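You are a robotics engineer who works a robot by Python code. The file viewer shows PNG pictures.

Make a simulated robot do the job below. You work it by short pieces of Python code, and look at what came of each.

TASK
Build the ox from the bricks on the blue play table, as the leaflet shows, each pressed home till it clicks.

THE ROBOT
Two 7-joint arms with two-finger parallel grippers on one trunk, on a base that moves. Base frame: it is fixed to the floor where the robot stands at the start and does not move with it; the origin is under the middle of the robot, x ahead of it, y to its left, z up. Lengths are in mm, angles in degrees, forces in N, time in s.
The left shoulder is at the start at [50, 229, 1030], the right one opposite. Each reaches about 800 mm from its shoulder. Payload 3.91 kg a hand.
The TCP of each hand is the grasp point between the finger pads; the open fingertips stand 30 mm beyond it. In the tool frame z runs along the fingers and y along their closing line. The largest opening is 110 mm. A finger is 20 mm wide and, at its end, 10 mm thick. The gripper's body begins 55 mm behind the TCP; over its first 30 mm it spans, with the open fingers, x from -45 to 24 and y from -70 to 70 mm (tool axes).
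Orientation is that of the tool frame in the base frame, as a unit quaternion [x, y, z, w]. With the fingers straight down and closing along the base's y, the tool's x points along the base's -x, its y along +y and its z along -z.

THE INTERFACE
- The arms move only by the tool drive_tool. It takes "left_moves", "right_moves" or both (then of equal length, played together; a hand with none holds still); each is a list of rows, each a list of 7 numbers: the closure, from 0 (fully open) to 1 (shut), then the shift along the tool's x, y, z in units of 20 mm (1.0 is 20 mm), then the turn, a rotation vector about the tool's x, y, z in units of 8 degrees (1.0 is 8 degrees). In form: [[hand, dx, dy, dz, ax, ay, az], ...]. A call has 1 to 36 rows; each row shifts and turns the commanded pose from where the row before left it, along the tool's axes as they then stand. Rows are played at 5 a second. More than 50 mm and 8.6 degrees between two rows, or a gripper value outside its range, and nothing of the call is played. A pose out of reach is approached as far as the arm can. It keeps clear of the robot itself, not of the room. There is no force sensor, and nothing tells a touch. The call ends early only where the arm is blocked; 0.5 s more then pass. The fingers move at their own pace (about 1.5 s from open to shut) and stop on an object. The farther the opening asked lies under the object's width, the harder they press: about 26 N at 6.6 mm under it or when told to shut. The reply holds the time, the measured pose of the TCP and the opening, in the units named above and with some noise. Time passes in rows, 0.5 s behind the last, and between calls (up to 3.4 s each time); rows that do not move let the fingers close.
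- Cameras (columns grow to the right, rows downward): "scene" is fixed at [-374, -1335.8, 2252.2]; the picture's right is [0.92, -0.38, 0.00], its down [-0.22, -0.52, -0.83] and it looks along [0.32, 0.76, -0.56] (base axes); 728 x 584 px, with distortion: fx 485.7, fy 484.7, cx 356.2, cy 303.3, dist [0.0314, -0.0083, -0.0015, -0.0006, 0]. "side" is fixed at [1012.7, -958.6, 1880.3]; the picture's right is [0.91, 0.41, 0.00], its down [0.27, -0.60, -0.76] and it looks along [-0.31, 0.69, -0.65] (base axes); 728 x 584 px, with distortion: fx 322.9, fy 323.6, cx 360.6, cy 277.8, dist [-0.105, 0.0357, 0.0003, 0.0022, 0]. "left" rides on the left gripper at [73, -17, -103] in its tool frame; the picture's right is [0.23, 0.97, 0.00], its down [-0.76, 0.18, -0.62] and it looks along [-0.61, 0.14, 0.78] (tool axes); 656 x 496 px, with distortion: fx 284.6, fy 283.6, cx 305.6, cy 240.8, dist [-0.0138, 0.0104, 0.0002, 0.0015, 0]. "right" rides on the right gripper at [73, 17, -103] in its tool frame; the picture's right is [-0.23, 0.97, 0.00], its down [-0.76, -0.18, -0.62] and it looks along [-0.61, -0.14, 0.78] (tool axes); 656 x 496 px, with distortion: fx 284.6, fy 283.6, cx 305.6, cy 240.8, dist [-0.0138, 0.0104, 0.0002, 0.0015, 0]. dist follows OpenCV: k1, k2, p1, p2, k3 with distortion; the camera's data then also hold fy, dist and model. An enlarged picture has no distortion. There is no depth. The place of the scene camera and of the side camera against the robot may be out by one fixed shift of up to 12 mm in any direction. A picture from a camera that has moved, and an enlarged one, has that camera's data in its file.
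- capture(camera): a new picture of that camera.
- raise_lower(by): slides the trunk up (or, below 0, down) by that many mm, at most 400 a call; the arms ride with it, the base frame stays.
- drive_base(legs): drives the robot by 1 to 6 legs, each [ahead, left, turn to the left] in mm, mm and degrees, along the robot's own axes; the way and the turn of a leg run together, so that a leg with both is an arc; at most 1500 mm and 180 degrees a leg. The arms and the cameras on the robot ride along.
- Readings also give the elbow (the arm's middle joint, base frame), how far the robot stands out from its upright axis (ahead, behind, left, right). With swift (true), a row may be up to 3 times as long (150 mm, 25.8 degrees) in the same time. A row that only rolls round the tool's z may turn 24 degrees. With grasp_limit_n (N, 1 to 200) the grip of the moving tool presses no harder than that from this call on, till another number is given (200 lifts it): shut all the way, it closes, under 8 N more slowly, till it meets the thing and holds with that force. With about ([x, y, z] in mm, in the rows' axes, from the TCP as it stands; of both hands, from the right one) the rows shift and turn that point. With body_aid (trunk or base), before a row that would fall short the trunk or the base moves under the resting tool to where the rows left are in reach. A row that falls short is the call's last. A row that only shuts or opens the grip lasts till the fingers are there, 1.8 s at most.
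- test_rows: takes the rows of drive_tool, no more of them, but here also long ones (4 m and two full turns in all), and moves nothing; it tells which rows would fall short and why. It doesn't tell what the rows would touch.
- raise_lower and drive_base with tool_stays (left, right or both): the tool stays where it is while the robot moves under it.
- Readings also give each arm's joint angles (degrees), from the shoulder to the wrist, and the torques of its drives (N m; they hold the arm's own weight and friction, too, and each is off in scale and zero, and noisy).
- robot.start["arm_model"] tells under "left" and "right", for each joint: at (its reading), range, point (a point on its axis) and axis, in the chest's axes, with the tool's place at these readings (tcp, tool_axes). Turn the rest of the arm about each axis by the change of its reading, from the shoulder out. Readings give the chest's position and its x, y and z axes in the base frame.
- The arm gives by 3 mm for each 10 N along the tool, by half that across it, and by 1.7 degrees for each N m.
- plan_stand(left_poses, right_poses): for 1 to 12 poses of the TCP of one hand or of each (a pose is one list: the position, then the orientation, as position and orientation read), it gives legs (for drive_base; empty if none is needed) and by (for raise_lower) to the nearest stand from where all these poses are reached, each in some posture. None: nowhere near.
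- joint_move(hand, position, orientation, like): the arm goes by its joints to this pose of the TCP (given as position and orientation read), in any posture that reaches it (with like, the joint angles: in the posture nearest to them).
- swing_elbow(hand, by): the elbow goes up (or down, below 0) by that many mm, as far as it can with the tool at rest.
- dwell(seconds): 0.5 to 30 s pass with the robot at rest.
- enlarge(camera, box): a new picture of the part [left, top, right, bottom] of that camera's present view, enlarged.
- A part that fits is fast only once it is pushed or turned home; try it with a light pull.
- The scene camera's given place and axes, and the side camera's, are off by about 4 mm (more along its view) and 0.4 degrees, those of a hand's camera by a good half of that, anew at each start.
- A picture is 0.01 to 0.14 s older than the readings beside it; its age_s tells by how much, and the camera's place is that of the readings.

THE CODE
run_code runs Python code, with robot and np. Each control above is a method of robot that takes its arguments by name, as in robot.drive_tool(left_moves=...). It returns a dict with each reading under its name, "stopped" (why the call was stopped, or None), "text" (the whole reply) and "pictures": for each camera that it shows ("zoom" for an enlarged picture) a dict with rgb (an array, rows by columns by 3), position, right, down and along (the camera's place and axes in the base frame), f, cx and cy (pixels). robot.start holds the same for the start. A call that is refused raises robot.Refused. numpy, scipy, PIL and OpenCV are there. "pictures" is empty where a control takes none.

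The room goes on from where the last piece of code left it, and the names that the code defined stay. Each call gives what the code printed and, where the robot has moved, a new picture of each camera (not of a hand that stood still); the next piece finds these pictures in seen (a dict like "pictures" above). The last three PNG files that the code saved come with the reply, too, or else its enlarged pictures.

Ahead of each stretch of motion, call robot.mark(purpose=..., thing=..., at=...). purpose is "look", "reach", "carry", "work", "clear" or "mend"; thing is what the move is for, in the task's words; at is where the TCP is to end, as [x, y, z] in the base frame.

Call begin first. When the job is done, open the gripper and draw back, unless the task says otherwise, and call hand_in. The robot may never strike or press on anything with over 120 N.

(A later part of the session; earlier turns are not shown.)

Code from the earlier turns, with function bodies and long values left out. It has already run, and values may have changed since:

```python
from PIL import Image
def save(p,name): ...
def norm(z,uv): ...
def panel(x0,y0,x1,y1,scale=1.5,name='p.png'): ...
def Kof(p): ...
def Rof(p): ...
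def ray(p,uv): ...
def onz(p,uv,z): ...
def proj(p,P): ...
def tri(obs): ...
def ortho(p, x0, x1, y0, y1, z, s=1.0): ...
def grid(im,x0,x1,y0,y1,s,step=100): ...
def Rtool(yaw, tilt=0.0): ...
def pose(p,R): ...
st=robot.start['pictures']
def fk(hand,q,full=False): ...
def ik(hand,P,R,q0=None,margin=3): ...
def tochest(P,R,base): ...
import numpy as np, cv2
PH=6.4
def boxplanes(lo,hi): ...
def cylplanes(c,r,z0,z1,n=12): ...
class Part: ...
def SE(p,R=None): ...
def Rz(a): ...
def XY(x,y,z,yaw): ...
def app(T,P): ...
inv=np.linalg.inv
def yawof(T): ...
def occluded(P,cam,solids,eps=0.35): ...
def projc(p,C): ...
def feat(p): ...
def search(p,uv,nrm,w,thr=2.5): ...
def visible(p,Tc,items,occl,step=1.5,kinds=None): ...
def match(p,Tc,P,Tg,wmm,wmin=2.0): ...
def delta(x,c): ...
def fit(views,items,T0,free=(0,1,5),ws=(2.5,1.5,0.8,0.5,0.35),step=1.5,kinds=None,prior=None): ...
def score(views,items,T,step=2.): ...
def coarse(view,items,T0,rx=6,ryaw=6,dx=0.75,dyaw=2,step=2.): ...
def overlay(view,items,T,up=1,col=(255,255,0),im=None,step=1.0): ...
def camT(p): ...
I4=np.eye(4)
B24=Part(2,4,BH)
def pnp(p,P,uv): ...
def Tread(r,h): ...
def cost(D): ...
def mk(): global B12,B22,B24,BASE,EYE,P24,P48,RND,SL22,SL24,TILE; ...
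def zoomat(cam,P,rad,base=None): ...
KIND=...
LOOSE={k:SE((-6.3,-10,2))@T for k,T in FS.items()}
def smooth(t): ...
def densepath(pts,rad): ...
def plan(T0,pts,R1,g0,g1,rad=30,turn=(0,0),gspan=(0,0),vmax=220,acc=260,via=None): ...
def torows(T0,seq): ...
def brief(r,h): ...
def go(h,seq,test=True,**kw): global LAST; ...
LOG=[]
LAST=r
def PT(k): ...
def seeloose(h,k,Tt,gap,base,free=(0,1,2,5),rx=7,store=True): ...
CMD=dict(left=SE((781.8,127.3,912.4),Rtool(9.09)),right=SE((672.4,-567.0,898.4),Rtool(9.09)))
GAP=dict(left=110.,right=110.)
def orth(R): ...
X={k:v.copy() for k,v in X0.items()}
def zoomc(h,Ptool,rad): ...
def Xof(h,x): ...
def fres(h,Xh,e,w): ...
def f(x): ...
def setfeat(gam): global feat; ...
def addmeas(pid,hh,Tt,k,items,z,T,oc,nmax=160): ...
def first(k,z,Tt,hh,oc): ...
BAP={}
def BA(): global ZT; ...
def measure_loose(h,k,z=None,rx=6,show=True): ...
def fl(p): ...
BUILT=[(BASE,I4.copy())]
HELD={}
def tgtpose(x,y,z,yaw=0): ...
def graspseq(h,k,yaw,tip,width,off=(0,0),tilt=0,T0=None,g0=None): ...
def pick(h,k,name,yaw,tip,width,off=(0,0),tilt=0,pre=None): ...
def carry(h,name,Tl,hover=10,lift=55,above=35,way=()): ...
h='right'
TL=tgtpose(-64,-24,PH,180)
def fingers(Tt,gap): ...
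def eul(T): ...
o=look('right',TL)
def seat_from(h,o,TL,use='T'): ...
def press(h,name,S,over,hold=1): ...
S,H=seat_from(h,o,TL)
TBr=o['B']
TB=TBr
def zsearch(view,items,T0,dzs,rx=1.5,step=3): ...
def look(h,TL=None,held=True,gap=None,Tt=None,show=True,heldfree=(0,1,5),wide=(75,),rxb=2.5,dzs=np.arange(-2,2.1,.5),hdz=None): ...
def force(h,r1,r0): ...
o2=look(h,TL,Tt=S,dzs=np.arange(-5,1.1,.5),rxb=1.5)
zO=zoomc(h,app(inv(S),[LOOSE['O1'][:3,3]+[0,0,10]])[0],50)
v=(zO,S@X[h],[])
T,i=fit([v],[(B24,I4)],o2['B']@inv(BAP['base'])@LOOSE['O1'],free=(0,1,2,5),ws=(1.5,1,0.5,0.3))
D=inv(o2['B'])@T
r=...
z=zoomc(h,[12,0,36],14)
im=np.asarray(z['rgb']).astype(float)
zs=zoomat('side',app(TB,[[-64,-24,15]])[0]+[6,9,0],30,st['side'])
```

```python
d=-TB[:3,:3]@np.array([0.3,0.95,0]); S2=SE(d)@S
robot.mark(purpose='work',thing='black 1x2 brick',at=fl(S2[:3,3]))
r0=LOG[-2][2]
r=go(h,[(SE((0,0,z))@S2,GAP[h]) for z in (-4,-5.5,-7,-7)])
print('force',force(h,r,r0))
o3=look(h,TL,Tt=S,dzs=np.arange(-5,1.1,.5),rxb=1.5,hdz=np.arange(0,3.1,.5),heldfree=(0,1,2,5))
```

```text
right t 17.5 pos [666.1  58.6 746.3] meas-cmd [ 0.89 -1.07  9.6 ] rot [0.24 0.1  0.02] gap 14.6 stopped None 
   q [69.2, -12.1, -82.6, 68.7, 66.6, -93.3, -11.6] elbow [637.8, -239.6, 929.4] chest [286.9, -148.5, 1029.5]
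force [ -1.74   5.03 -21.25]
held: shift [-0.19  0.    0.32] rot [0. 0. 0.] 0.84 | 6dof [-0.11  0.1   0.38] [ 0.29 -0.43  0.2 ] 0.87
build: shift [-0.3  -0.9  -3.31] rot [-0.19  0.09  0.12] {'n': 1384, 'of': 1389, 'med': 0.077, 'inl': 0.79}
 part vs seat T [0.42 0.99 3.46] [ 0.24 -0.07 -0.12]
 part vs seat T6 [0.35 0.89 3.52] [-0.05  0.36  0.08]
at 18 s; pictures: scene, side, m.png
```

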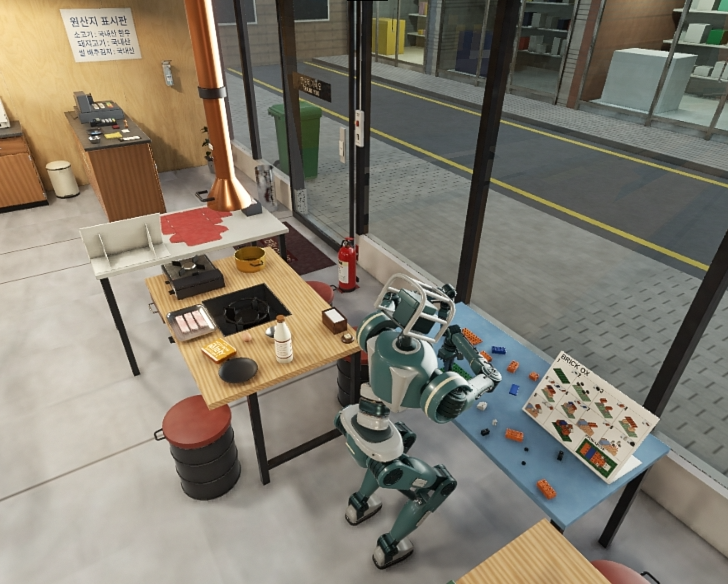

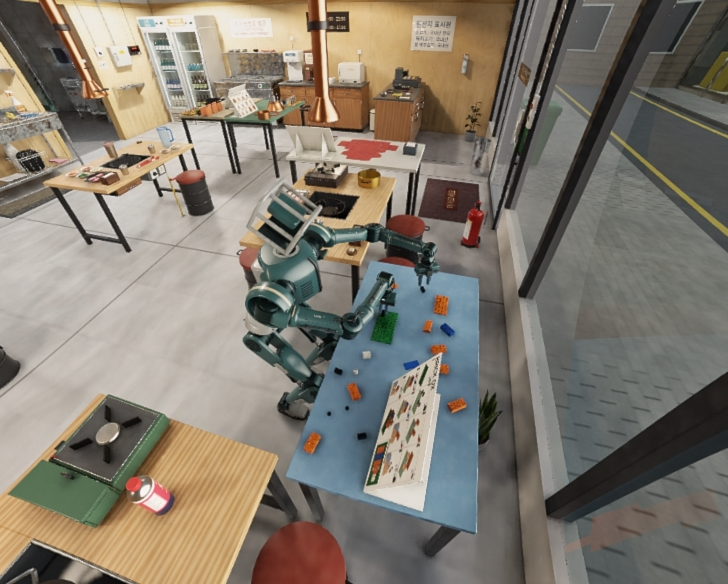

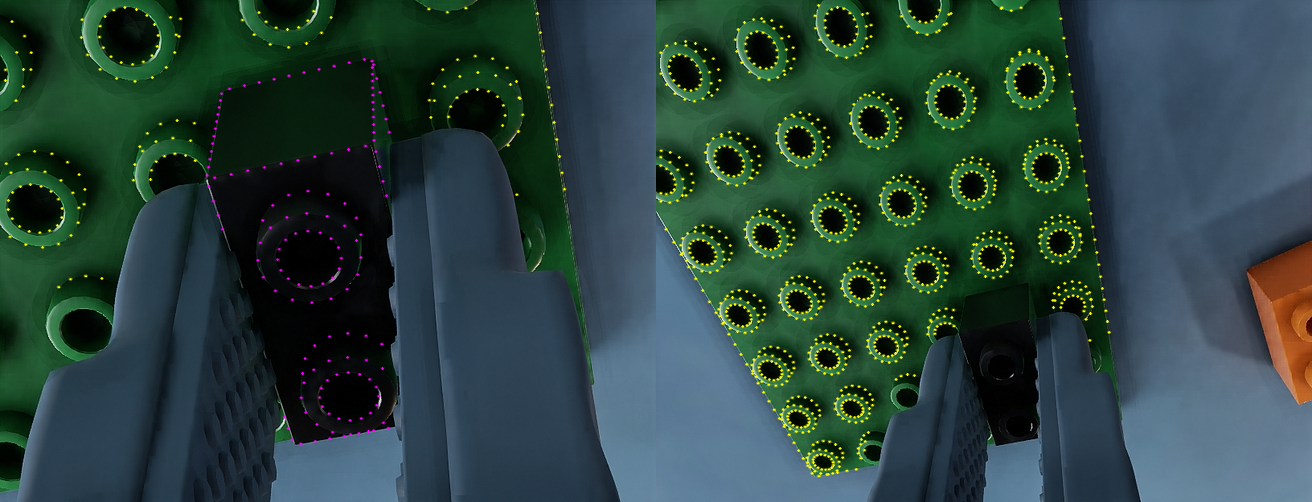

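```python
robot.mark(purpose='mend',thing='black 1x2 brick',at=fl(S2[:3,3]+[0,0,4.8]))
r=go(h,[(SE((0,0,z))@S2,GAP[h]) for z in (-2,3,4.8)],test=False)
print('force',force(h,r,r0))
o4=look(h,TL,show=False)
P,R=fk(h,r[h+'_joint angles']); print(np.array(r['chest axes']).T@P+[287.7,-148.3,1030]-CMD[h][:3,3],r['chest axes'])
```

```text
right t 18.6 pos [666.2  59.1 748.9] meas-cmd [ 0.99 -0.57  0.4 ] rot [-0.16 -0.01 -0.07] gap 14.6 stopped None 
   q [69.3, -11.9, -82.3, 69.3, 66.8, -93.6, -11.3] elbow [637.9, -238.6, 926.4] chest [287.5, -147.3, 1030.6]
force [-0.84 -1.21  1.97]
held: shift [ 0.01 -0.06  0.  ] rot [ 0.    0.   -0.03] 0.79 | 6dof [-0.1   0.11  0.37] [ 0.32 -0.44  0.22] 0.88
build: shift [-0.01 -0.87  0.28] rot [ 0.05 -0.05  0.1 ] {'n': 1377, 'of': 1388, 'med': 0.076, 'inl': 0.81}
 part vs seat T [-0.33  0.09  4.59] [ 0.    0.06 -0.13]
 part vs seat T6 [-0.22 -0.08  4.96] [-0.31  0.5   0.12]
[ 0.08 -0.28 -0.88] [[0.9874, 0.1582, 0.0], [-0.1582, 0.9874, 0.0], [0.0, 0.0, 1.0]]
at 19 s; pictures: scene, side, 131_zoom.png, 132_zoom.png
```

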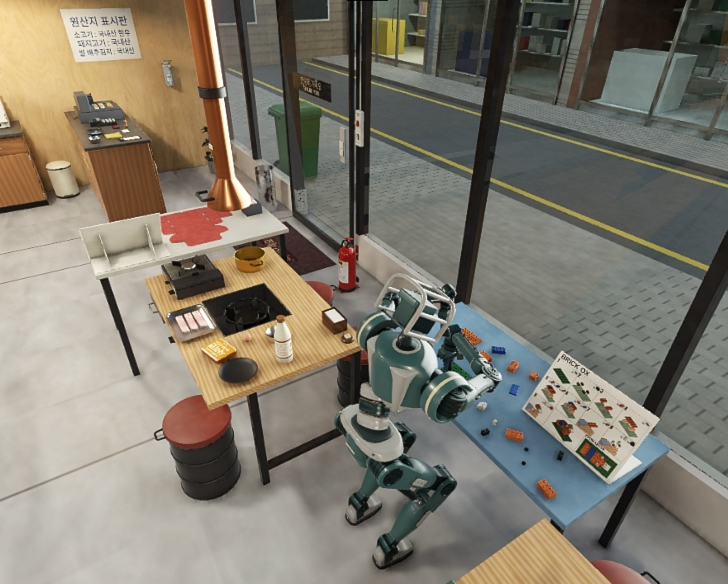

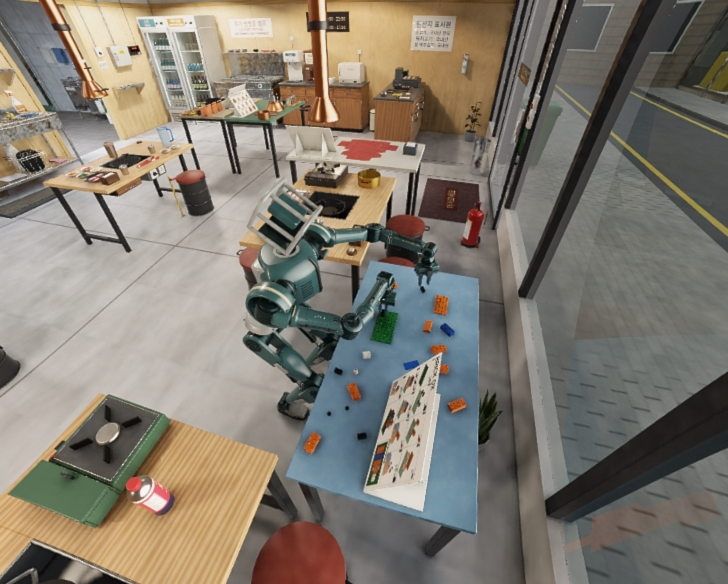

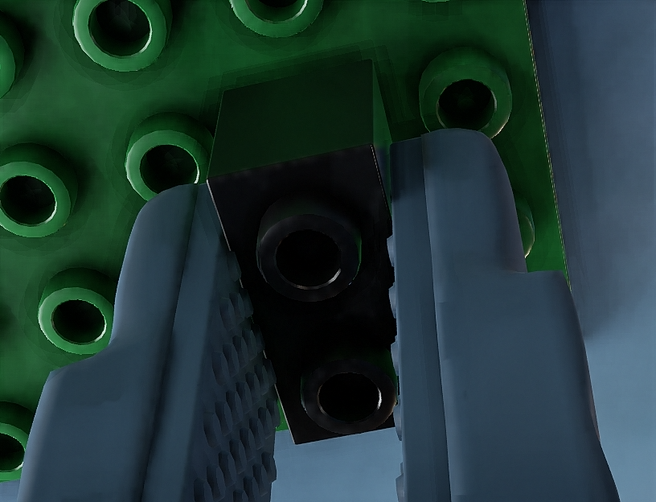

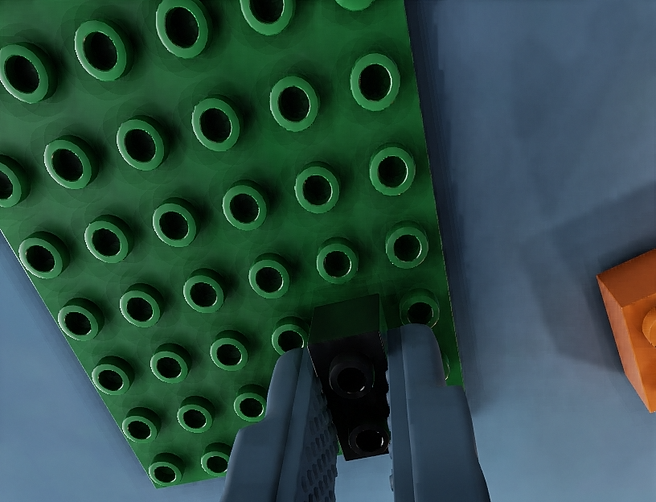

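```python
S3=SE(TB[:3,:3]@np.array([0.28,0,0]))@S2
robot.mark(purpose='work',thing='black 1x2 brick',at=fl(S3[:3,3]))
r1=LAST
r=go(h,[(SE((0,0,z))@S3,GAP[h]) for z in (3.8,2.3,0,-2.5,-5,-5)],test=False)
print('force',force(h,r,r0))
TB=o4['B']
o5=look(h,TL,Tt=S3,dzs=np.arange(-5,1.1,.5),rxb=1.5,hdz=np.arange(0,3.1,.5),heldfree=(0,1,2,5))
```

```text
right t 19.8 pos [666.6  58.3 746.4] meas-cmd [ 1.35 -1.1   7.7 ] rot [ 0.11 -0.4  -0.07] gap 14.6 stopped None 
   q [68.9, -11.7, -82.4, 69.4, 66.5, -93.2, -11.4] elbow [638.6, -241.0, 927.6] chest [287.8, -147.9, 1030.9]
force [ -0.61   4.13 -16.14]
held: shift [-0.22  0.02  0.39] rot [0.   0.   0.03] 0.85 | 6dof [-0.08  0.14  0.35] [ 0.37 -0.48  0.27] 0.87
build: shift [-0.35  0.22 -3.07] rot [-0.19 -0.26 -0.05] {'n': 1383, 'of': 1389, 'med': 0.073, 'inl': 0.81}
 part vs seat T [ 0.6  -0.3   3.45] [ 0.2   0.31 -0.01]
 part vs seat T6 [ 0.45 -0.42  3.42] [-0.18  0.79  0.23]
at 20 s; pictures: scene, side, m.png
```

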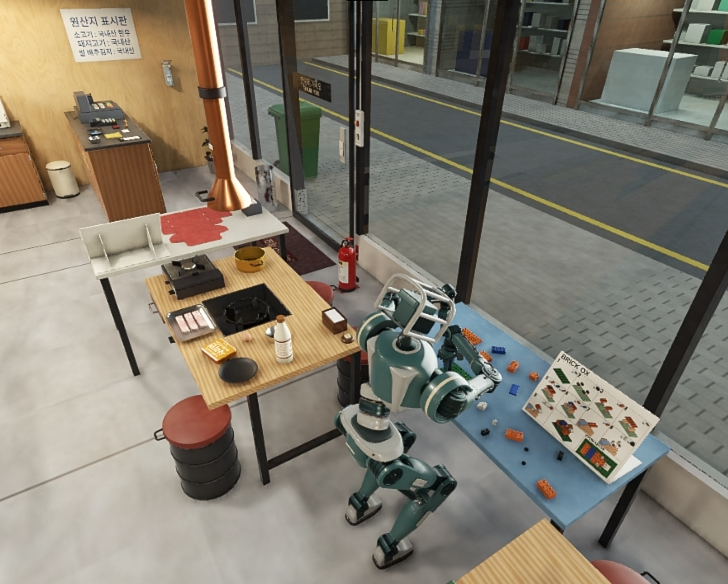

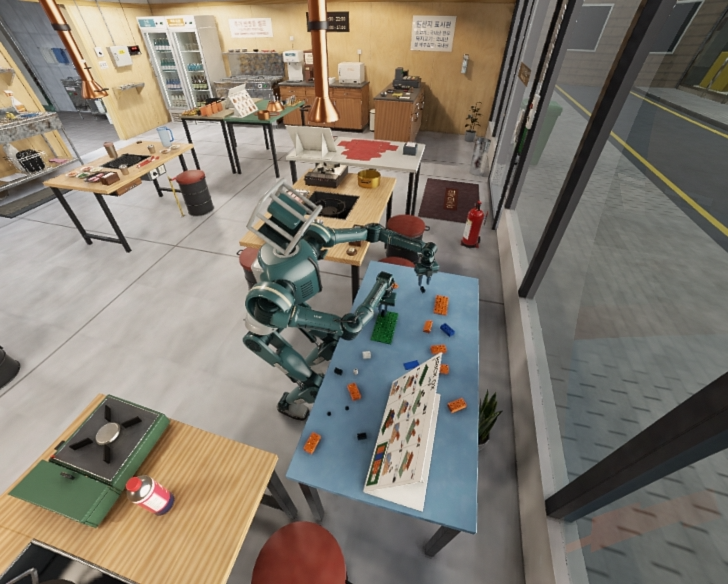

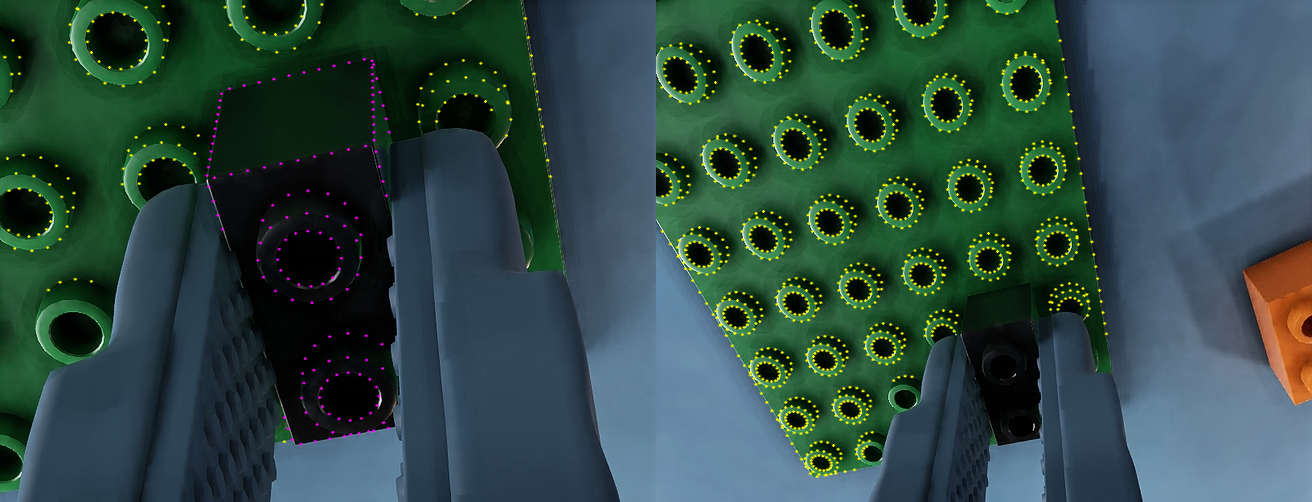

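```python
robot.mark(purpose='work',thing='black 1x2 brick',at=fl(S3[:3,3]))
S4=SE(TB[:3,:3]@np.array([-0.4,0.2,0]))@S3
r=go(h,[(SE((0,0,z))@S4,GAP[h]) for z in (-7.5,-10,-12.5,-12.5)],test=False)
print('force',force(h,r,r0))
o5=look(h,TL,Tt=S3,dzs=np.arange(-5,3.1,.5),rxb=1.5,hdz=np.arange(-.5,4.1,.5),heldfree=(0,1,2,5))
```

```text
right t 20.7 pos [665.3  59.1 744.7] meas-cmd [-0.09 -0.72 13.5 ] rot [ 0.19 -0.31 -0.07] gap 14.7 stopped None 
   q [68.8, -11.9, -82.4, 69.0, 66.3, -93.1, -11.6] elbow [637.0, -239.5, 927.6] chest [287.0, -150.0, 1030.2]
force [ -0.03   6.76 -29.54]
held: shift [-0.42  0.04  1.45] rot [0.   0.   0.12] 0.83 | 6dof [-0.25  0.05  1.39] [ 0.02 -0.51  0.19] 0.88
build: shift [-0.14  0.22 -2.08] rot [-0.27 -0.21 -0.06] {'n': 1376, 'of': 1379, 'med': 0.076, 'inl': 0.83}
 part vs seat T [ 0.59 -0.35  3.44] [0.27 0.27 0.09]
 part vs seat T6 [ 0.41 -0.35  3.38] [0.25 0.78 0.16]
at 21 s; pictures: scene, side, m.png
```

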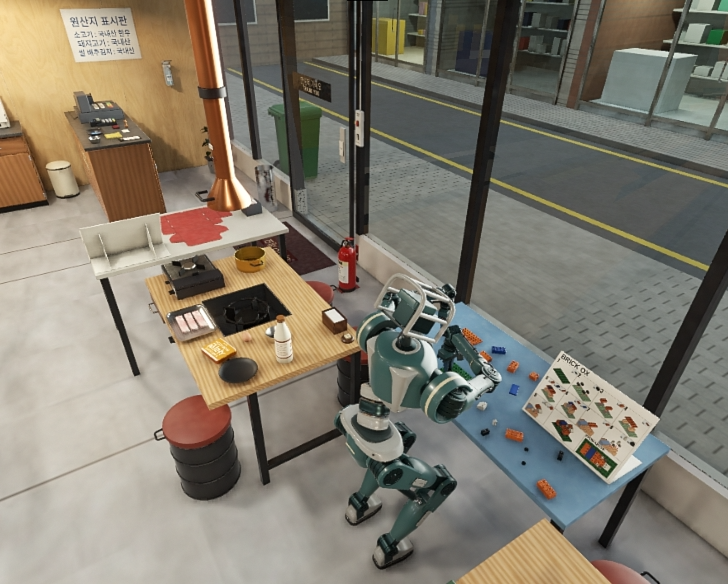

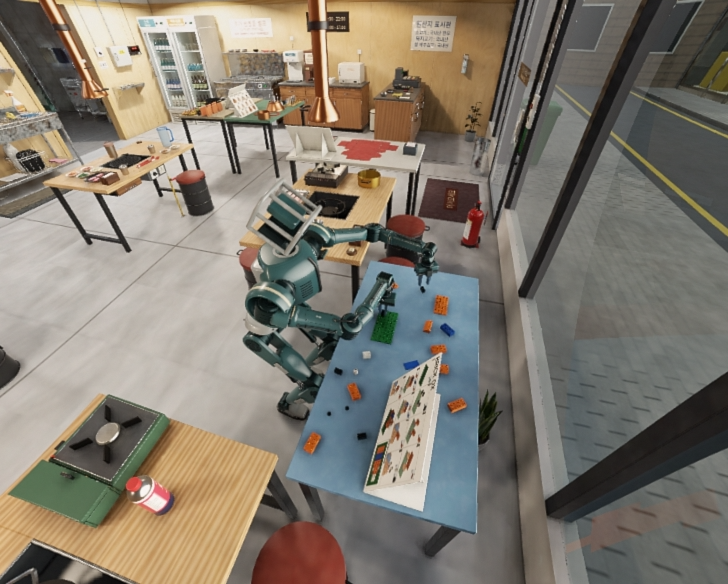

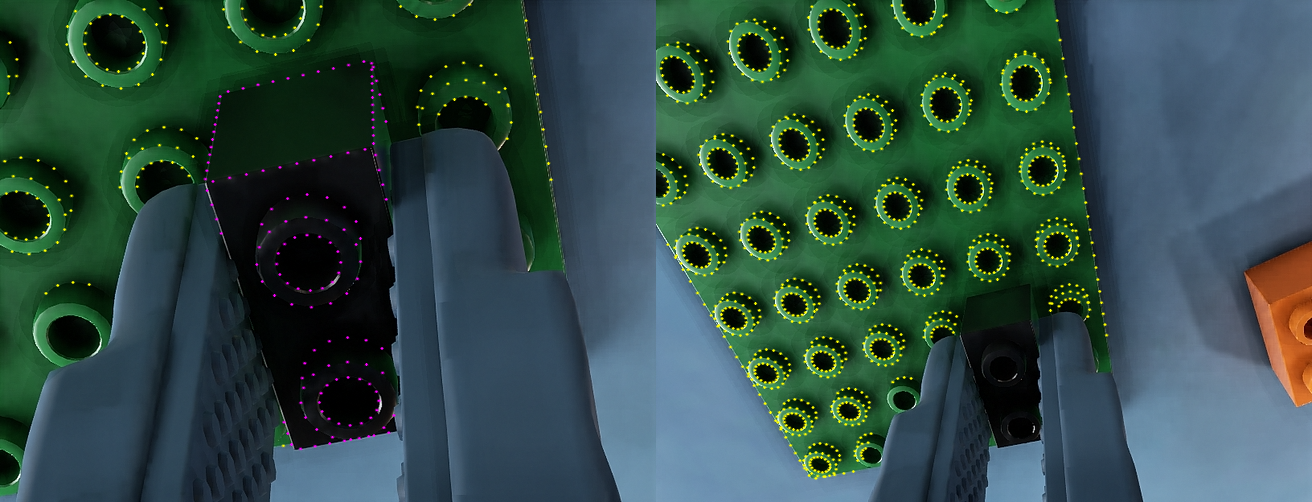

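```python
def rel_at(o,TL,z):
    v=o['v1']; q=PT(HELD[h][0]); T=o['T'].copy(); c=v[1][:3,3]; zz=(o['B']@TL)[2,3]+z
    T[:3,3]+=(c-T[:3,3]-[0,0,q.h])*(zz-T[2,3])/(c[2]-T[2,3]-q.h)
    T,i=fit([v],[(q,I4)],T,free=(0,1) if q.kind=='round' else (0,1,5),ws=(0.5,0.4,0.3),step=1)
    E=inv(o['B']@SE(TL[:3,3]))@T@inv(SE((0,0,0),TL[:3,:3])); return T,E,i
T,E,i=rel_at(o5,TL,4.15); print(E[:3,3],eul(E),i)
HELD[h]=(HELD[h][0],inv(S3)@T)
S5=SE(TB[:3,:3]@np.array([-0.85,0.25,0]))@S3
robot.mark(purpose='work',thing='black 1x2 brick',at=fl(S5[:3,3]))
r=go(h,[(SE((0,0,z))@s_,GAP[h]) for z,s_ in ((-5,S4),(0.7,S4),(0.7,S5),(0.7,S5))],test=False)
print('force',force(h,r,r0))
o6=look(h,TL,Tt=S3,dzs=np.arange(-5,3.1,.5),rxb=1.5)
```

```text
[ 1.06 -0.47  4.14] [0.27 0.27 0.17] {'n': 168, 'of': 178, 'med': 0.056, 'inl': 0.83}
right t 22.2 pos [666.3  60.4 744.9] meas-cmd [0.93 0.12 0.5 ] rot [-0.09  0.07  0.02] gap 14.6 stopped None 
   q [68.8, -12.1, -82.4, 68.8, 66.3, -93.3, -11.5] elbow [638.7, -239.1, 925.7] chest [287.6, -147.6, 1031.4]
force [-2.11  0.79 -1.32]
held: shift [ 0.04 -0.03  0.  ] rot [ 0.    0.   -0.01] 0.86 | 6dof [ 0.6  -0.12 -0.69] [ 0.08 -0.46  0.01] 0.9
build: shift [ 0.74  0.08 -1.39] rot [-0.07  0.01  0.12] {'n': 1355, 'of': 1361, 'med': 0.075, 'inl': 0.81}
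 part vs seat T [ 0.03 -0.06  3.3 ] [ 0.07  0.05 -0.02]
 part vs seat T6 [-0.54  0.02  2.61] [-0.    0.51  0.  ]
at 22 s; pictures: scene, side, m.png
```

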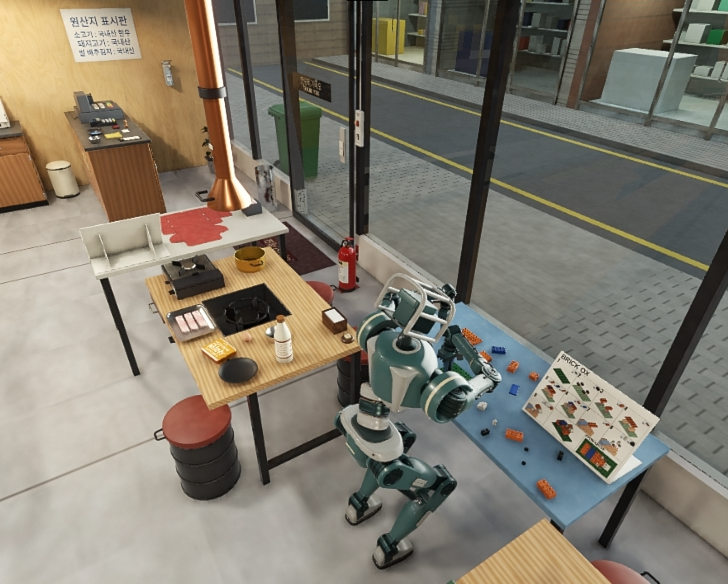

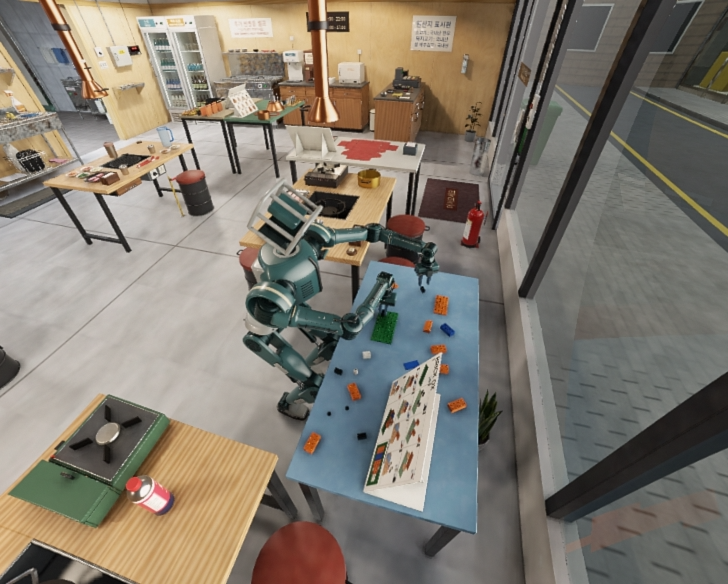

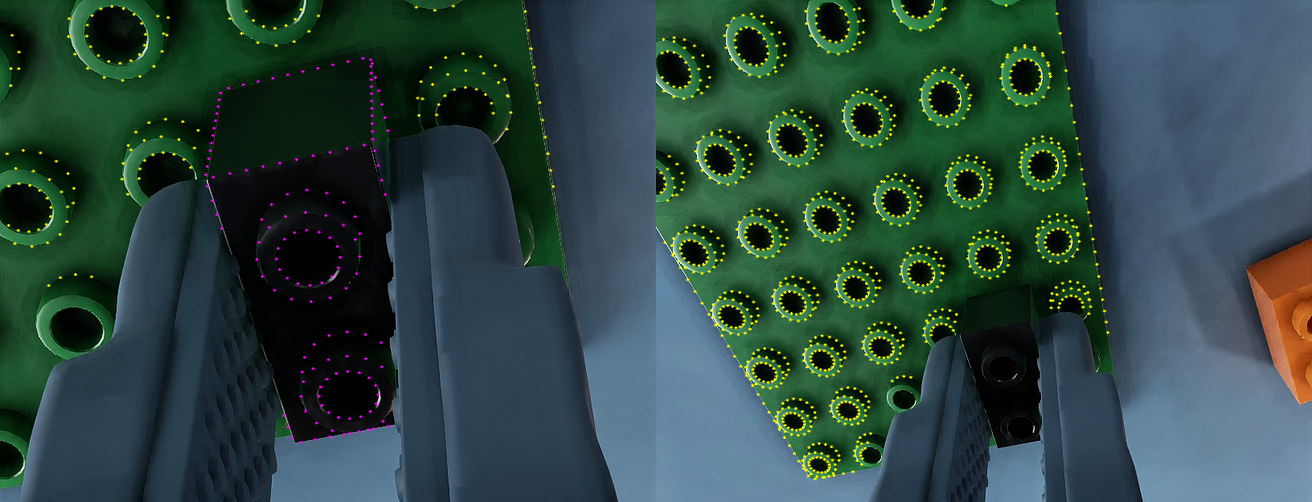

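```python
robot.mark(purpose='work',thing='black 1x2 brick',at=fl(S5[:3,3]+[0,0,-2]))
r=go(h,[(SE((0,0,z))@S5,GAP[h]) for z in (-1.5,-4,-6.5,-9,-9)],test=False)
print('force',force(h,r,r0))
o7=look(h,TL,Tt=S3,dzs=np.arange(-3,4.1,.5),rxb=1.5)
```

```text
right t 23.3 pos [663.8  60.6 740.4] meas-cmd [-1.57  0.32  5.7 ] rot [0.07 0.09 0.02] gap 14.6 stopped None 
   q [68.4, -12.3, -82.6, 68.4, 66.0, -93.0, -11.7] elbow [635.8, -236.1, 925.0] chest [287.2, -148.7, 1031.0]
force [ -1.49   4.1  -16.07]
held: shift [ 0.05 -0.03  0.  ] rot [0.   0.   0.01] 0.8 | 6dof [ 0.63 -0.16 -0.73] [-0.01 -0.43 -0.05] 0.92
build: shift [0.74 0.1  1.8 ] rot [-0.06  0.01  0.14] {'n': 1343, 'of': 1351, 'med': 0.075, 'inl': 0.81}
 part vs seat T [ 0.01 -0.07  0.12] [ 0.06  0.05 -0.02]
 part vs seat T6 [-0.57  0.06 -0.61] [ 0.07  0.49 -0.08]
at 23 s; pictures: scene, right, side, m.png
```

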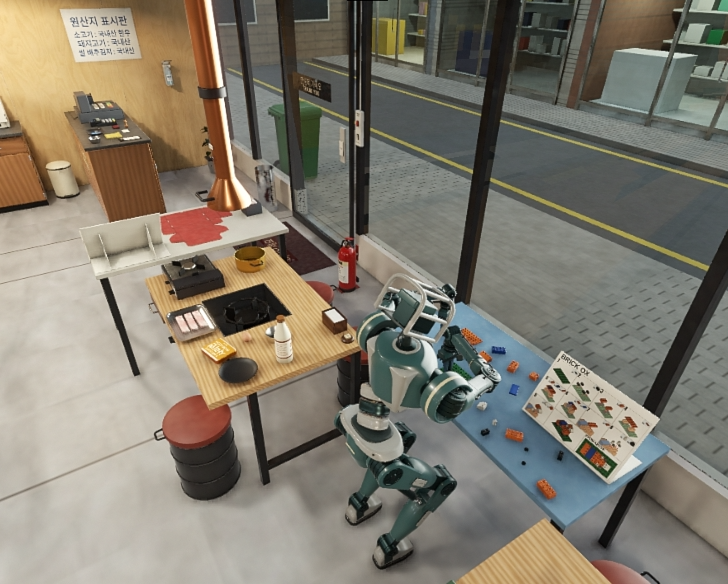

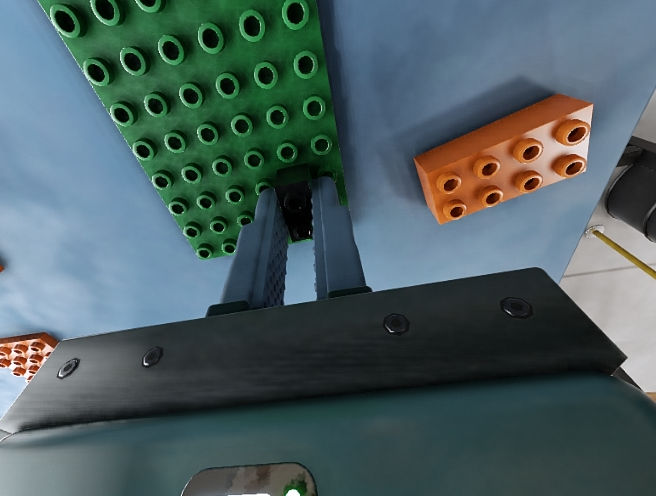

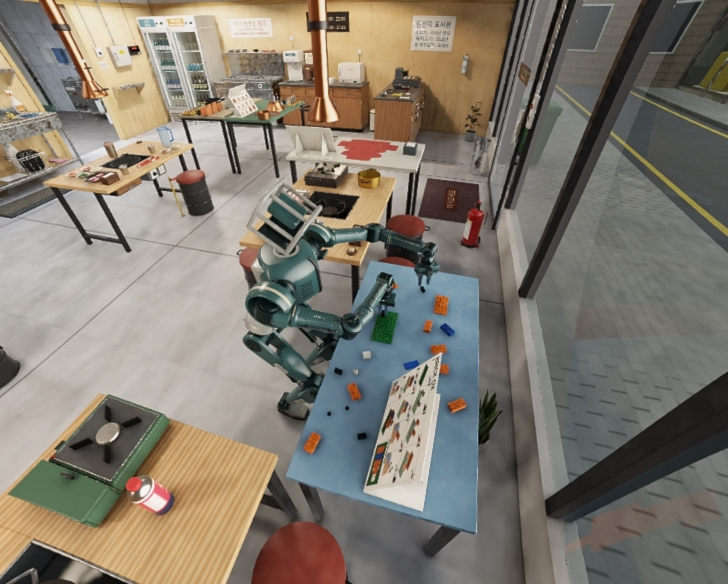

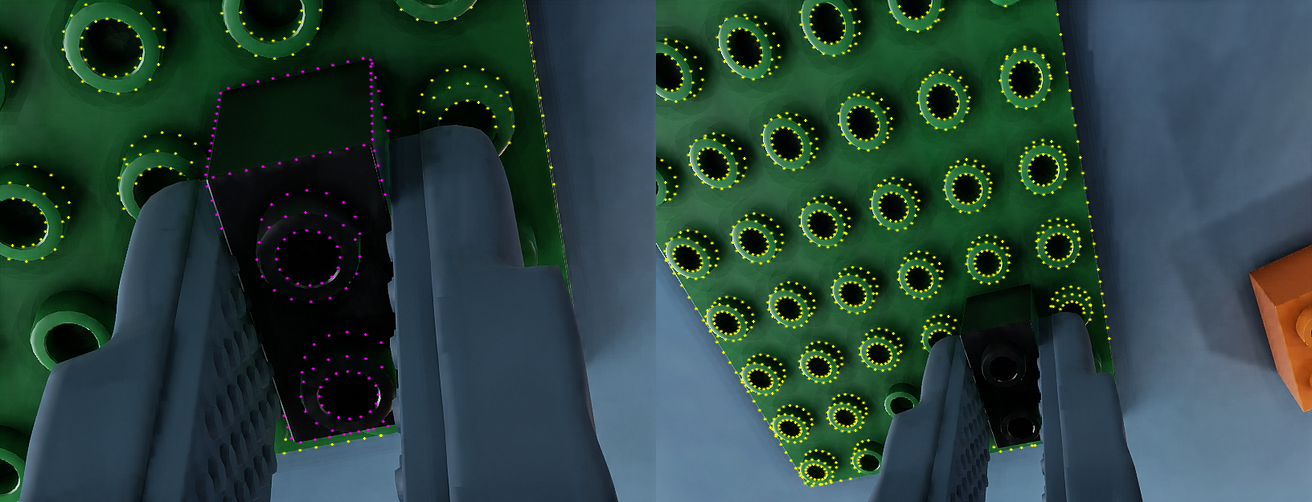

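```python
robot.mark(purpose='work',thing='black 1x2 brick',at=fl(S5[:3,3]+[0,0,-2]))
r=go(h,[(SE((0,0,z))@S5,GAP[h]) for z in (-4.5,-1.5,-0.2)],test=False)
print('force',force(h,r,r0))
o8=look(h,TL,Tt=S3,dzs=np.arange(-3,4.1,.5),rxb=1.5)
for oo in (o7,o8):
    v=oo['vs'][-1]; T0=oo['B']@inv(BAP['base'])@LOOSE['O1']
    T,i=fit([v],[(B24,I4)],T0,free=(0,1),ws=(2,1.5,1,0.5,0.3),step=0.7); D=inv(oo['B'])@T; print(D[:3,3],yawof(D),i)
```

```text
right t 24.2 pos [664.3  61.4 743.4] meas-cmd [-1.07  1.12 -0.1 ] rot [-0.16 -0.01 -0.07] gap 14.6 stopped None 
   q [68.6, -12.1, -82.3, 68.8, 66.1, -93.2, -11.6] elbow [634.0, -236.8, 923.8] chest [288.0, -146.4, 1031.0]
force [-0.82 -0.81  1.86]
held: shift [ 0.05 -0.03  0.  ] rot [ 0.  0. -0.] 0.81 | 6dof [ 0.61 -0.14 -0.73] [ 0.03 -0.39 -0.04] 0.92
build: shift [0.68 0.1  1.45] rot [-0.31  0.2   0.17] {'n': 1355, 'of': 1359, 'med': 0.076, 'inl': 0.82}
 part vs seat T [ 0.02 -0.06  0.14] [ 0.31 -0.15 -0.06]
 part vs seat T6 [-0.54  0.06 -0.58] [ 0.28  0.24 -0.09]
[ -67.72 -118.21    0.06] 14.444953321213921 {'n': 171, 'of': 171, 'med': 0.055, 'inl': 0.85}
[ -66.78 -117.26    0.07] 14.444953321213921 {'n': 177, 'of': 178, 'med': 0.085, 'inl': 0.82}
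at 24 s; pictures: scene, side, m.png
```

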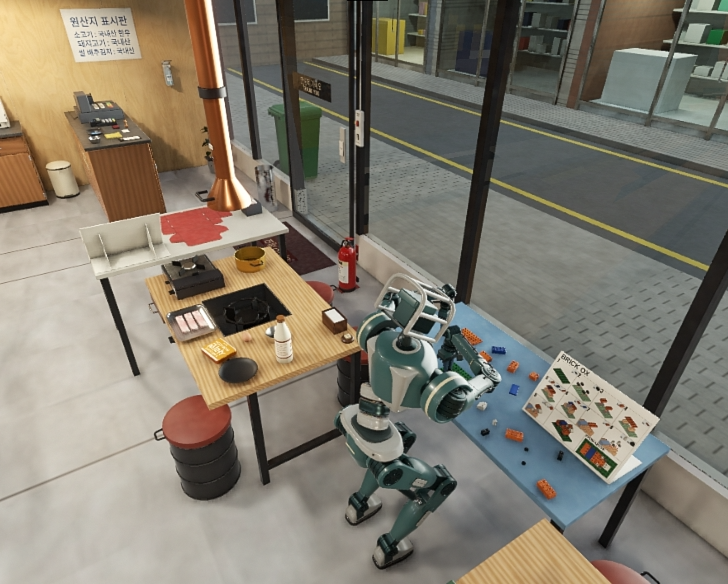

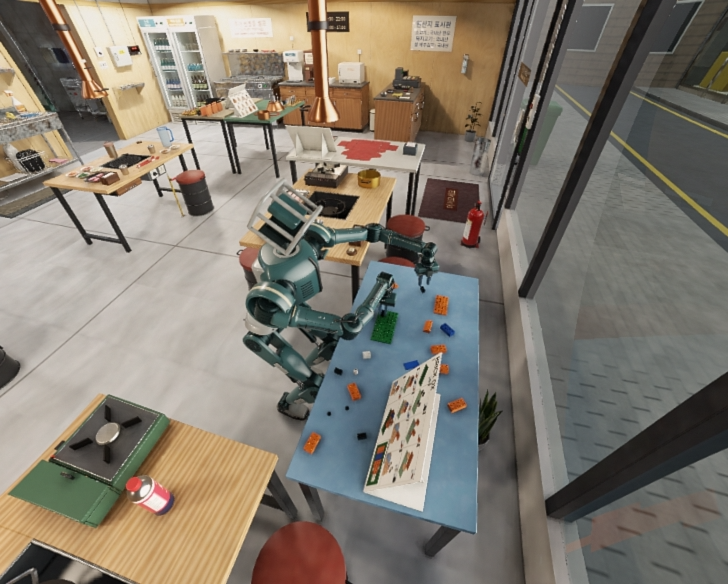

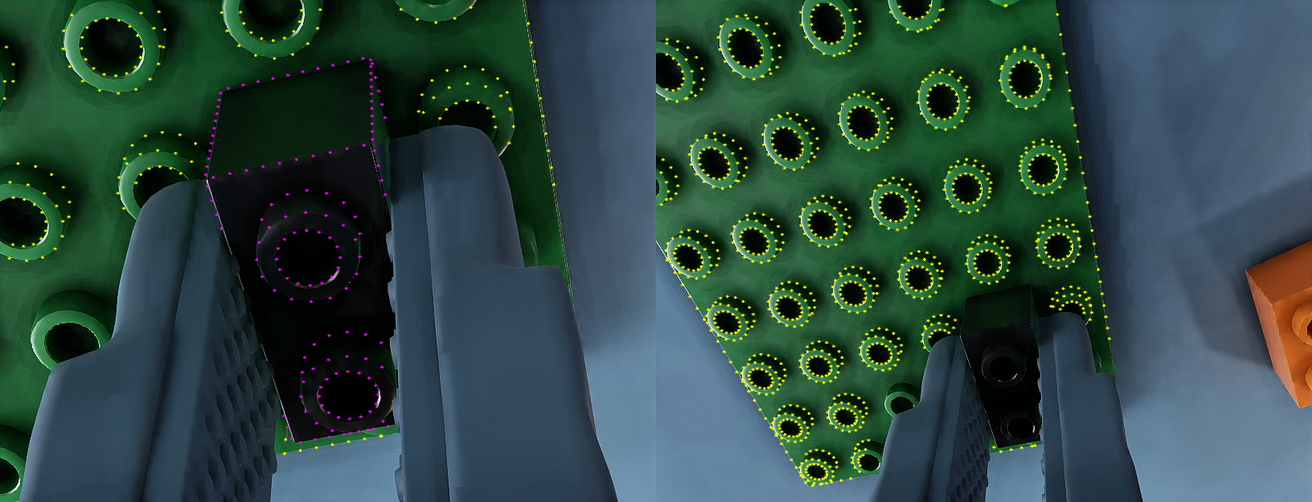

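```python
# residuals by edge at the true (seated) pose
v=o7['v1']; Tt=o7['B']@TL
P,Tg,K=visible(v[0],v[1],[(B12,Tt)],v[2],0.7); uv,n,ok,g,sc=match(v[0],v[1],P,Tg,0.4)
ctr=projc(v[0],app(inv(v[1]),P)); Pl=app(inv(Tt),P); res=((uv-ctr)*n).sum(1)/sc
for kk in('si','so','sb'):
    m=(K==kk)&ok; c=np.where(Pl[:,:1]>0,8,-8)*[1,0,0]+Pl*[0,0,1]; cu=projc(v[0],app(inv(v[1])@Tt,c)); sg=np.sign(((ctr-cu)*n).sum(1)); print(kk,m.sum(),np.median((res*sg)[m]).round(3))
cu=projc(v[0],app(inv(v[1])@Tt,[[0,0,12]])); sg=np.sign(((ctr-cu)*n).sum(1)); Tl=Tg@Tt[:3,:3]
key=[(int(abs(t).argmax()),)+tuple(int(round(x)) for j,x in enumerate(p) if j!=abs(t).argmax()) for p,t in zip(Pl,Tl)]
for ky in sorted({k_ for k_,kk in zip(key,K) if kk in('e','e0')}):
    m=np.array([k_==ky for k_ in key])&ok&np.isin(K,['e','e0']); print(ky,m.sum(),np.median((res*sg)[m]).round(3),np.median(g[m]).round(1))
def release(h,name,S,gap,z=0.):
    robot.mark(purpose='clear',thing=name,at=fl(S[:3,3]+[0,0,z]))
    T=SE((0,0,z))@S
    return go(h,[(T,GAP[h]),(T,gap)],test=False)
def reachseq(h,gap,lift=30,above=45,way=(),gs=22):
    def pre(G):
        p=G[:3,3]; p0=CMD[h][:3,3]
        return plan(CMD[h],[p0+[0,0,lift+25],*way,p+[0,0,above+30],p],G[:3,:3],GAP[h],gap,rad=[(28,80)]+[(120,120)]*len(way)+[(80,above)],turn=(lift,32),gspan=(gs,45))
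    return pre
release(h,'black 1x2 brick',S5,25,z=-1.9)
BUILT.append((B12,TL.copy())); TB=BAP['base'].copy()
r=pick(h,'kC','black 1x2 brick',yawof(LOOSE['kC']),7.8,15.6,pre=reachseq(h,32))
```

```text
si 32 0.063
so 30 -0.059
sb 9 -0.001
(0, -8, 19) 13 -0.244 109.4
(0, 8, 0) 11 -0.015 21.3
(0, 8, 19) 8 0.053 35.9
(1, -16, 0) 20 -0.23 16.6
(1, -16, 19) 20 0.047 9.5
(1, 16, 19) 14 -0.007 78.5
(2, -16, -8) 25 -0.167 25.4
(2, -16, 8) 25 0.068 21.4
right t 24.9 pos [664.3  60.5 742.4] meas-cmd [-1.07  0.22  0.6 ] rot [-0.16 -0.01  0.02] gap 24.7 stopped None 
   q [68.3, -12.1, -82.4, 68.6, 66.0, -93.0, -11.7] elbow [636.2, -238.5, 922.2] chest [288.0, -146.4, 1031.1]
right t 30.0 pos [ 812.5 -517.5  737.4] meas-cmd [ 1.08 -0.08  0.43] rot [ 0.03 -0.11  0.16] gap 14.7 stopped None 
   q [60.1, 68.5, -68.9, 85.8, 79.9, -82.2, -9.8] elbow [531.5, -625.9, 970.8] chest [289.1, -146.6, 1028.8]
at 30 s; pictures: scene, right, side
```

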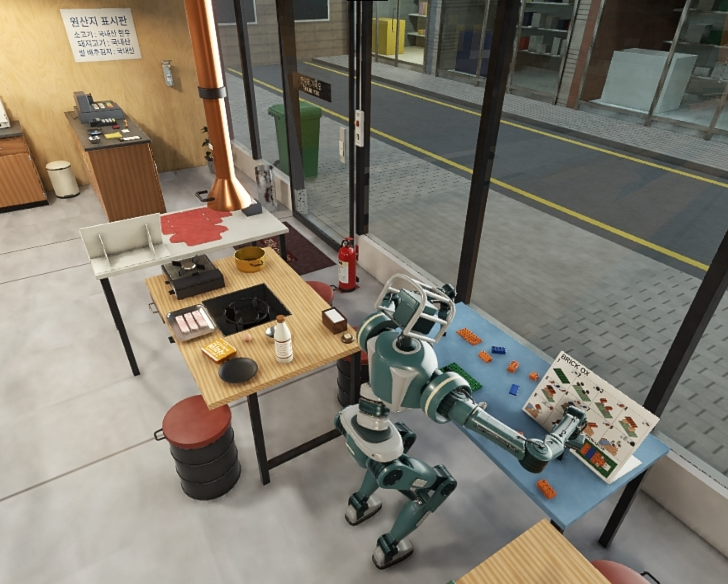

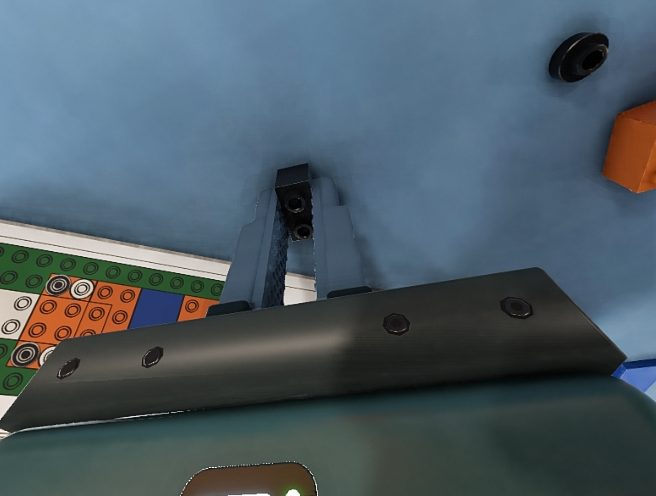

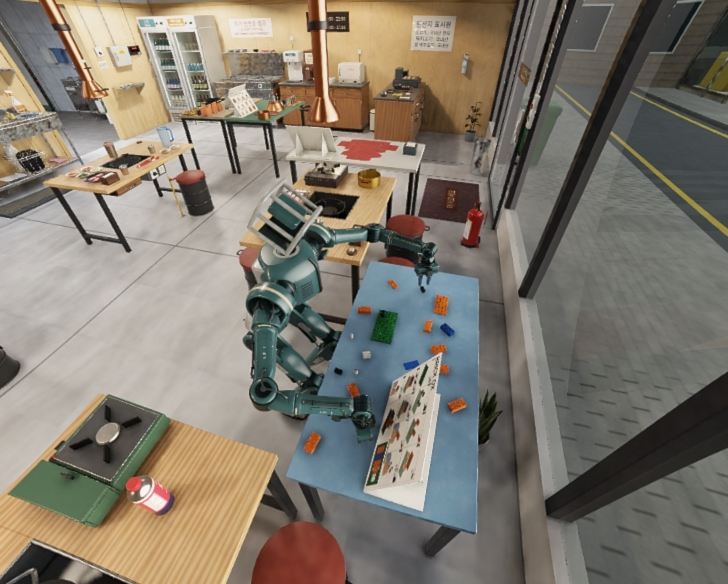

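```python
ZB=dict(B12=0.75)
def carry(h,name,Tl,hover=6.5,lift=55,above=40,way=()):
    k,H=HELD[h]; G=SE((0,0,hover))@TB@Tl@inv(H); p=G[:3,3]; p0=CMD[h][:3,3]
    up=SE((0,0,4))@G
    seq=plan(CMD[h],[p0+[0,0,lift],*way,p+[0,0,above],up[:3,3]],G[:3,:3],GAP[h],GAP[h],rad=[(lift-15,90)]+[(120,120)]*len(way)+[(80,above-12)],turn=(20,15))
    seq+=[(SE((0,0,z))@G,GAP[h]) for z in (1.6,0.4,0)]
    robot.mark(purpose='carry',thing=name,at=fl(p)); return go(h,seq)
def look(h,TL=None,held=True,gap=None,Tt=None,show=True,wide=(75,),rxb=2.5,dzs=np.arange(-2,2.1,.5),hdz=np.arange(-1,1.1,.5),fixz=False,upd=True):
    global TB
    Tt=CMD[h] if Tt is None else Tt; gap=LAST[h+'_finger_gap'] if gap is None else gap
    Tc=Tt@X[h]; oc=fingers(Tt,gap); out={'Tt':Tt.copy()}; ocb=list(oc); ims=[]
    if held:
        k,H=HELD[h]; q=PT(k); Tp=Tt@H; rnd=q.kind=='round'; nr=lambda fr:tuple(f for f in fr if not(rnd and f==5))
        z1=zoomc(h,app(H,[[0,0,q.h/2]])[0],np.hypot(q.nx,q.ny)*8*1.1+14); v1=(z1,Tc,oc)
        T=zsearch(v1,[(q,I4)],Tp,[0] if fixz else hdz,rx=2,step=1)
        T4,i4=fit([v1],[(q,I4)],T,free=nr((0,1,2,5)),ws=(1.0,0.6,0.4,0.3),step=1.0)
        T6,i6=fit([v1],[(q,I4)],T4,free=nr(range(6)),ws=(0.6,0.4,0.3),step=1.0)
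        zz=Tp[2,3] if fixz else T4[2,3]+ZB.get(KIND[k],0.2)
        T=T4.copy(); c=Tc[:3,3]; T[:3,3]+=(c-T[:3,3]-[0,0,q.h])*(zz-T[2,3])/(c[2]-T[2,3]-q.h)
        T,i=fit([v1],[(q,I4)],T,free=nr((0,1,5)),ws=(0.5,0.4,0.3),step=1.0)
        D=inv(Tp)@T; print('held: shift',D[:3,3],'yaw %.2f'%yawof(D),i['inl'],'| pnp z %.2f'%(T4[2,3]-Tp[2,3]),'| 6dof tilt',eul(inv(Tp)@T6)[:2],i6['inl'])
        out.update(T=T,T6=T6,T4=T4,v1=v1); ocb=ocb+[(T,[s+np.array([0,0,0,0.6]) for s in q.sol])]
        if upd: HELD[h]=(k,inv(Tt)@T)
    vs=[]
    if held: vs.append((z1,Tc,ocb))
    ctr=app(inv(Tt)@TB,[(TL if TL is not None else I4)[:3,3]])[0]
    for w in wide: vs.append((zoomc(h,ctr+[25,0,0],w),Tc,ocb))
    B0=zsearch(vs[-1],BUILT,TB,dzs,rx=rxb)
    B,i=fit(vs,BUILT,B0,free=(0,1,2,5),ws=(1.0,0.6),step=2)
    B6,i6=fit(vs,BUILT,B,free=range(6),ws=(0.6,0.4),step=2)
    D=inv(TB)@B6; print('build: shift',D[:3,3],'rot',eul(D),i6)
    out.update(B=B6,vs=vs)
    if held and TL is not None:
        E=inv(B6@SE(TL[:3,3]))@T@inv(SE((0,0,0),TL[:3,:3])); print(' part vs seat',E[:3,3],eul(E)); out['E']=E
    if show:
        if held: ims.append(overlay(v1,[(q,I4)],T,1,col=(255,0,255),im=overlay(vs[0],BUILT,B6,1,step=2),step=1.5))
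        ims.append(overlay(vs[-1],BUILT,B6,1,step=3))
        im=np.hstack(ims); Image.fromarray(cv2.resize(im,None,fx=.75,fy=.75,interpolation=cv2.INTER_AREA)).save('m.png')
    return out
TB=SE((0,0,0.7))@BAP['base']
HELD[h]=(HELD[h][0],SE((0,0,-0.85))@HELD[h][1])
TL=tgtpose(32,24,PH,180)
r=carry(h,'black 1x2 brick',TL); r0=r
o=look(h,TL)
def fkerr(h,r):
    P,R=fk(h,r[h+'_joint angles']); return np.array(r['chest axes']).T@P+CH-CMD[h][:3,3]
CH=np.array([287.7,-148.3,1030]); print(fkerr(h,r))
```

```text
right t 34.1 pos [728.9 -28.1 749.7] meas-cmd [-0.13 -0.74 -0.02] rot [-0.05 -0.41  0.28] gap 14.7 stopped None 
   q [71.0, 4.1, -81.2, 78.3, 70.1, -92.7, -17.8] elbow [666.6, -322.2, 929.6] chest [289.2, -146.6, 1028.9]
held: shift [-0.08  0.08  0.48] yaw 0.11 0.85 | pnp z -0.27 | 6dof tilt [-0.09 -0.29] 0.9
build: shift [-0.51 -0.85 -1.04] rot [ 0.03 -0.38  0.17] {'n': 1685, 'of': 1693, 'med': 0.062, 'inl': 0.89}
 part vs seat [0.76 0.68 7.8 ] [-0.03  0.38 -0.07]
[-0.74 -0.03  1.17]
at 34 s; pictures: scene, right, side, m.png
```

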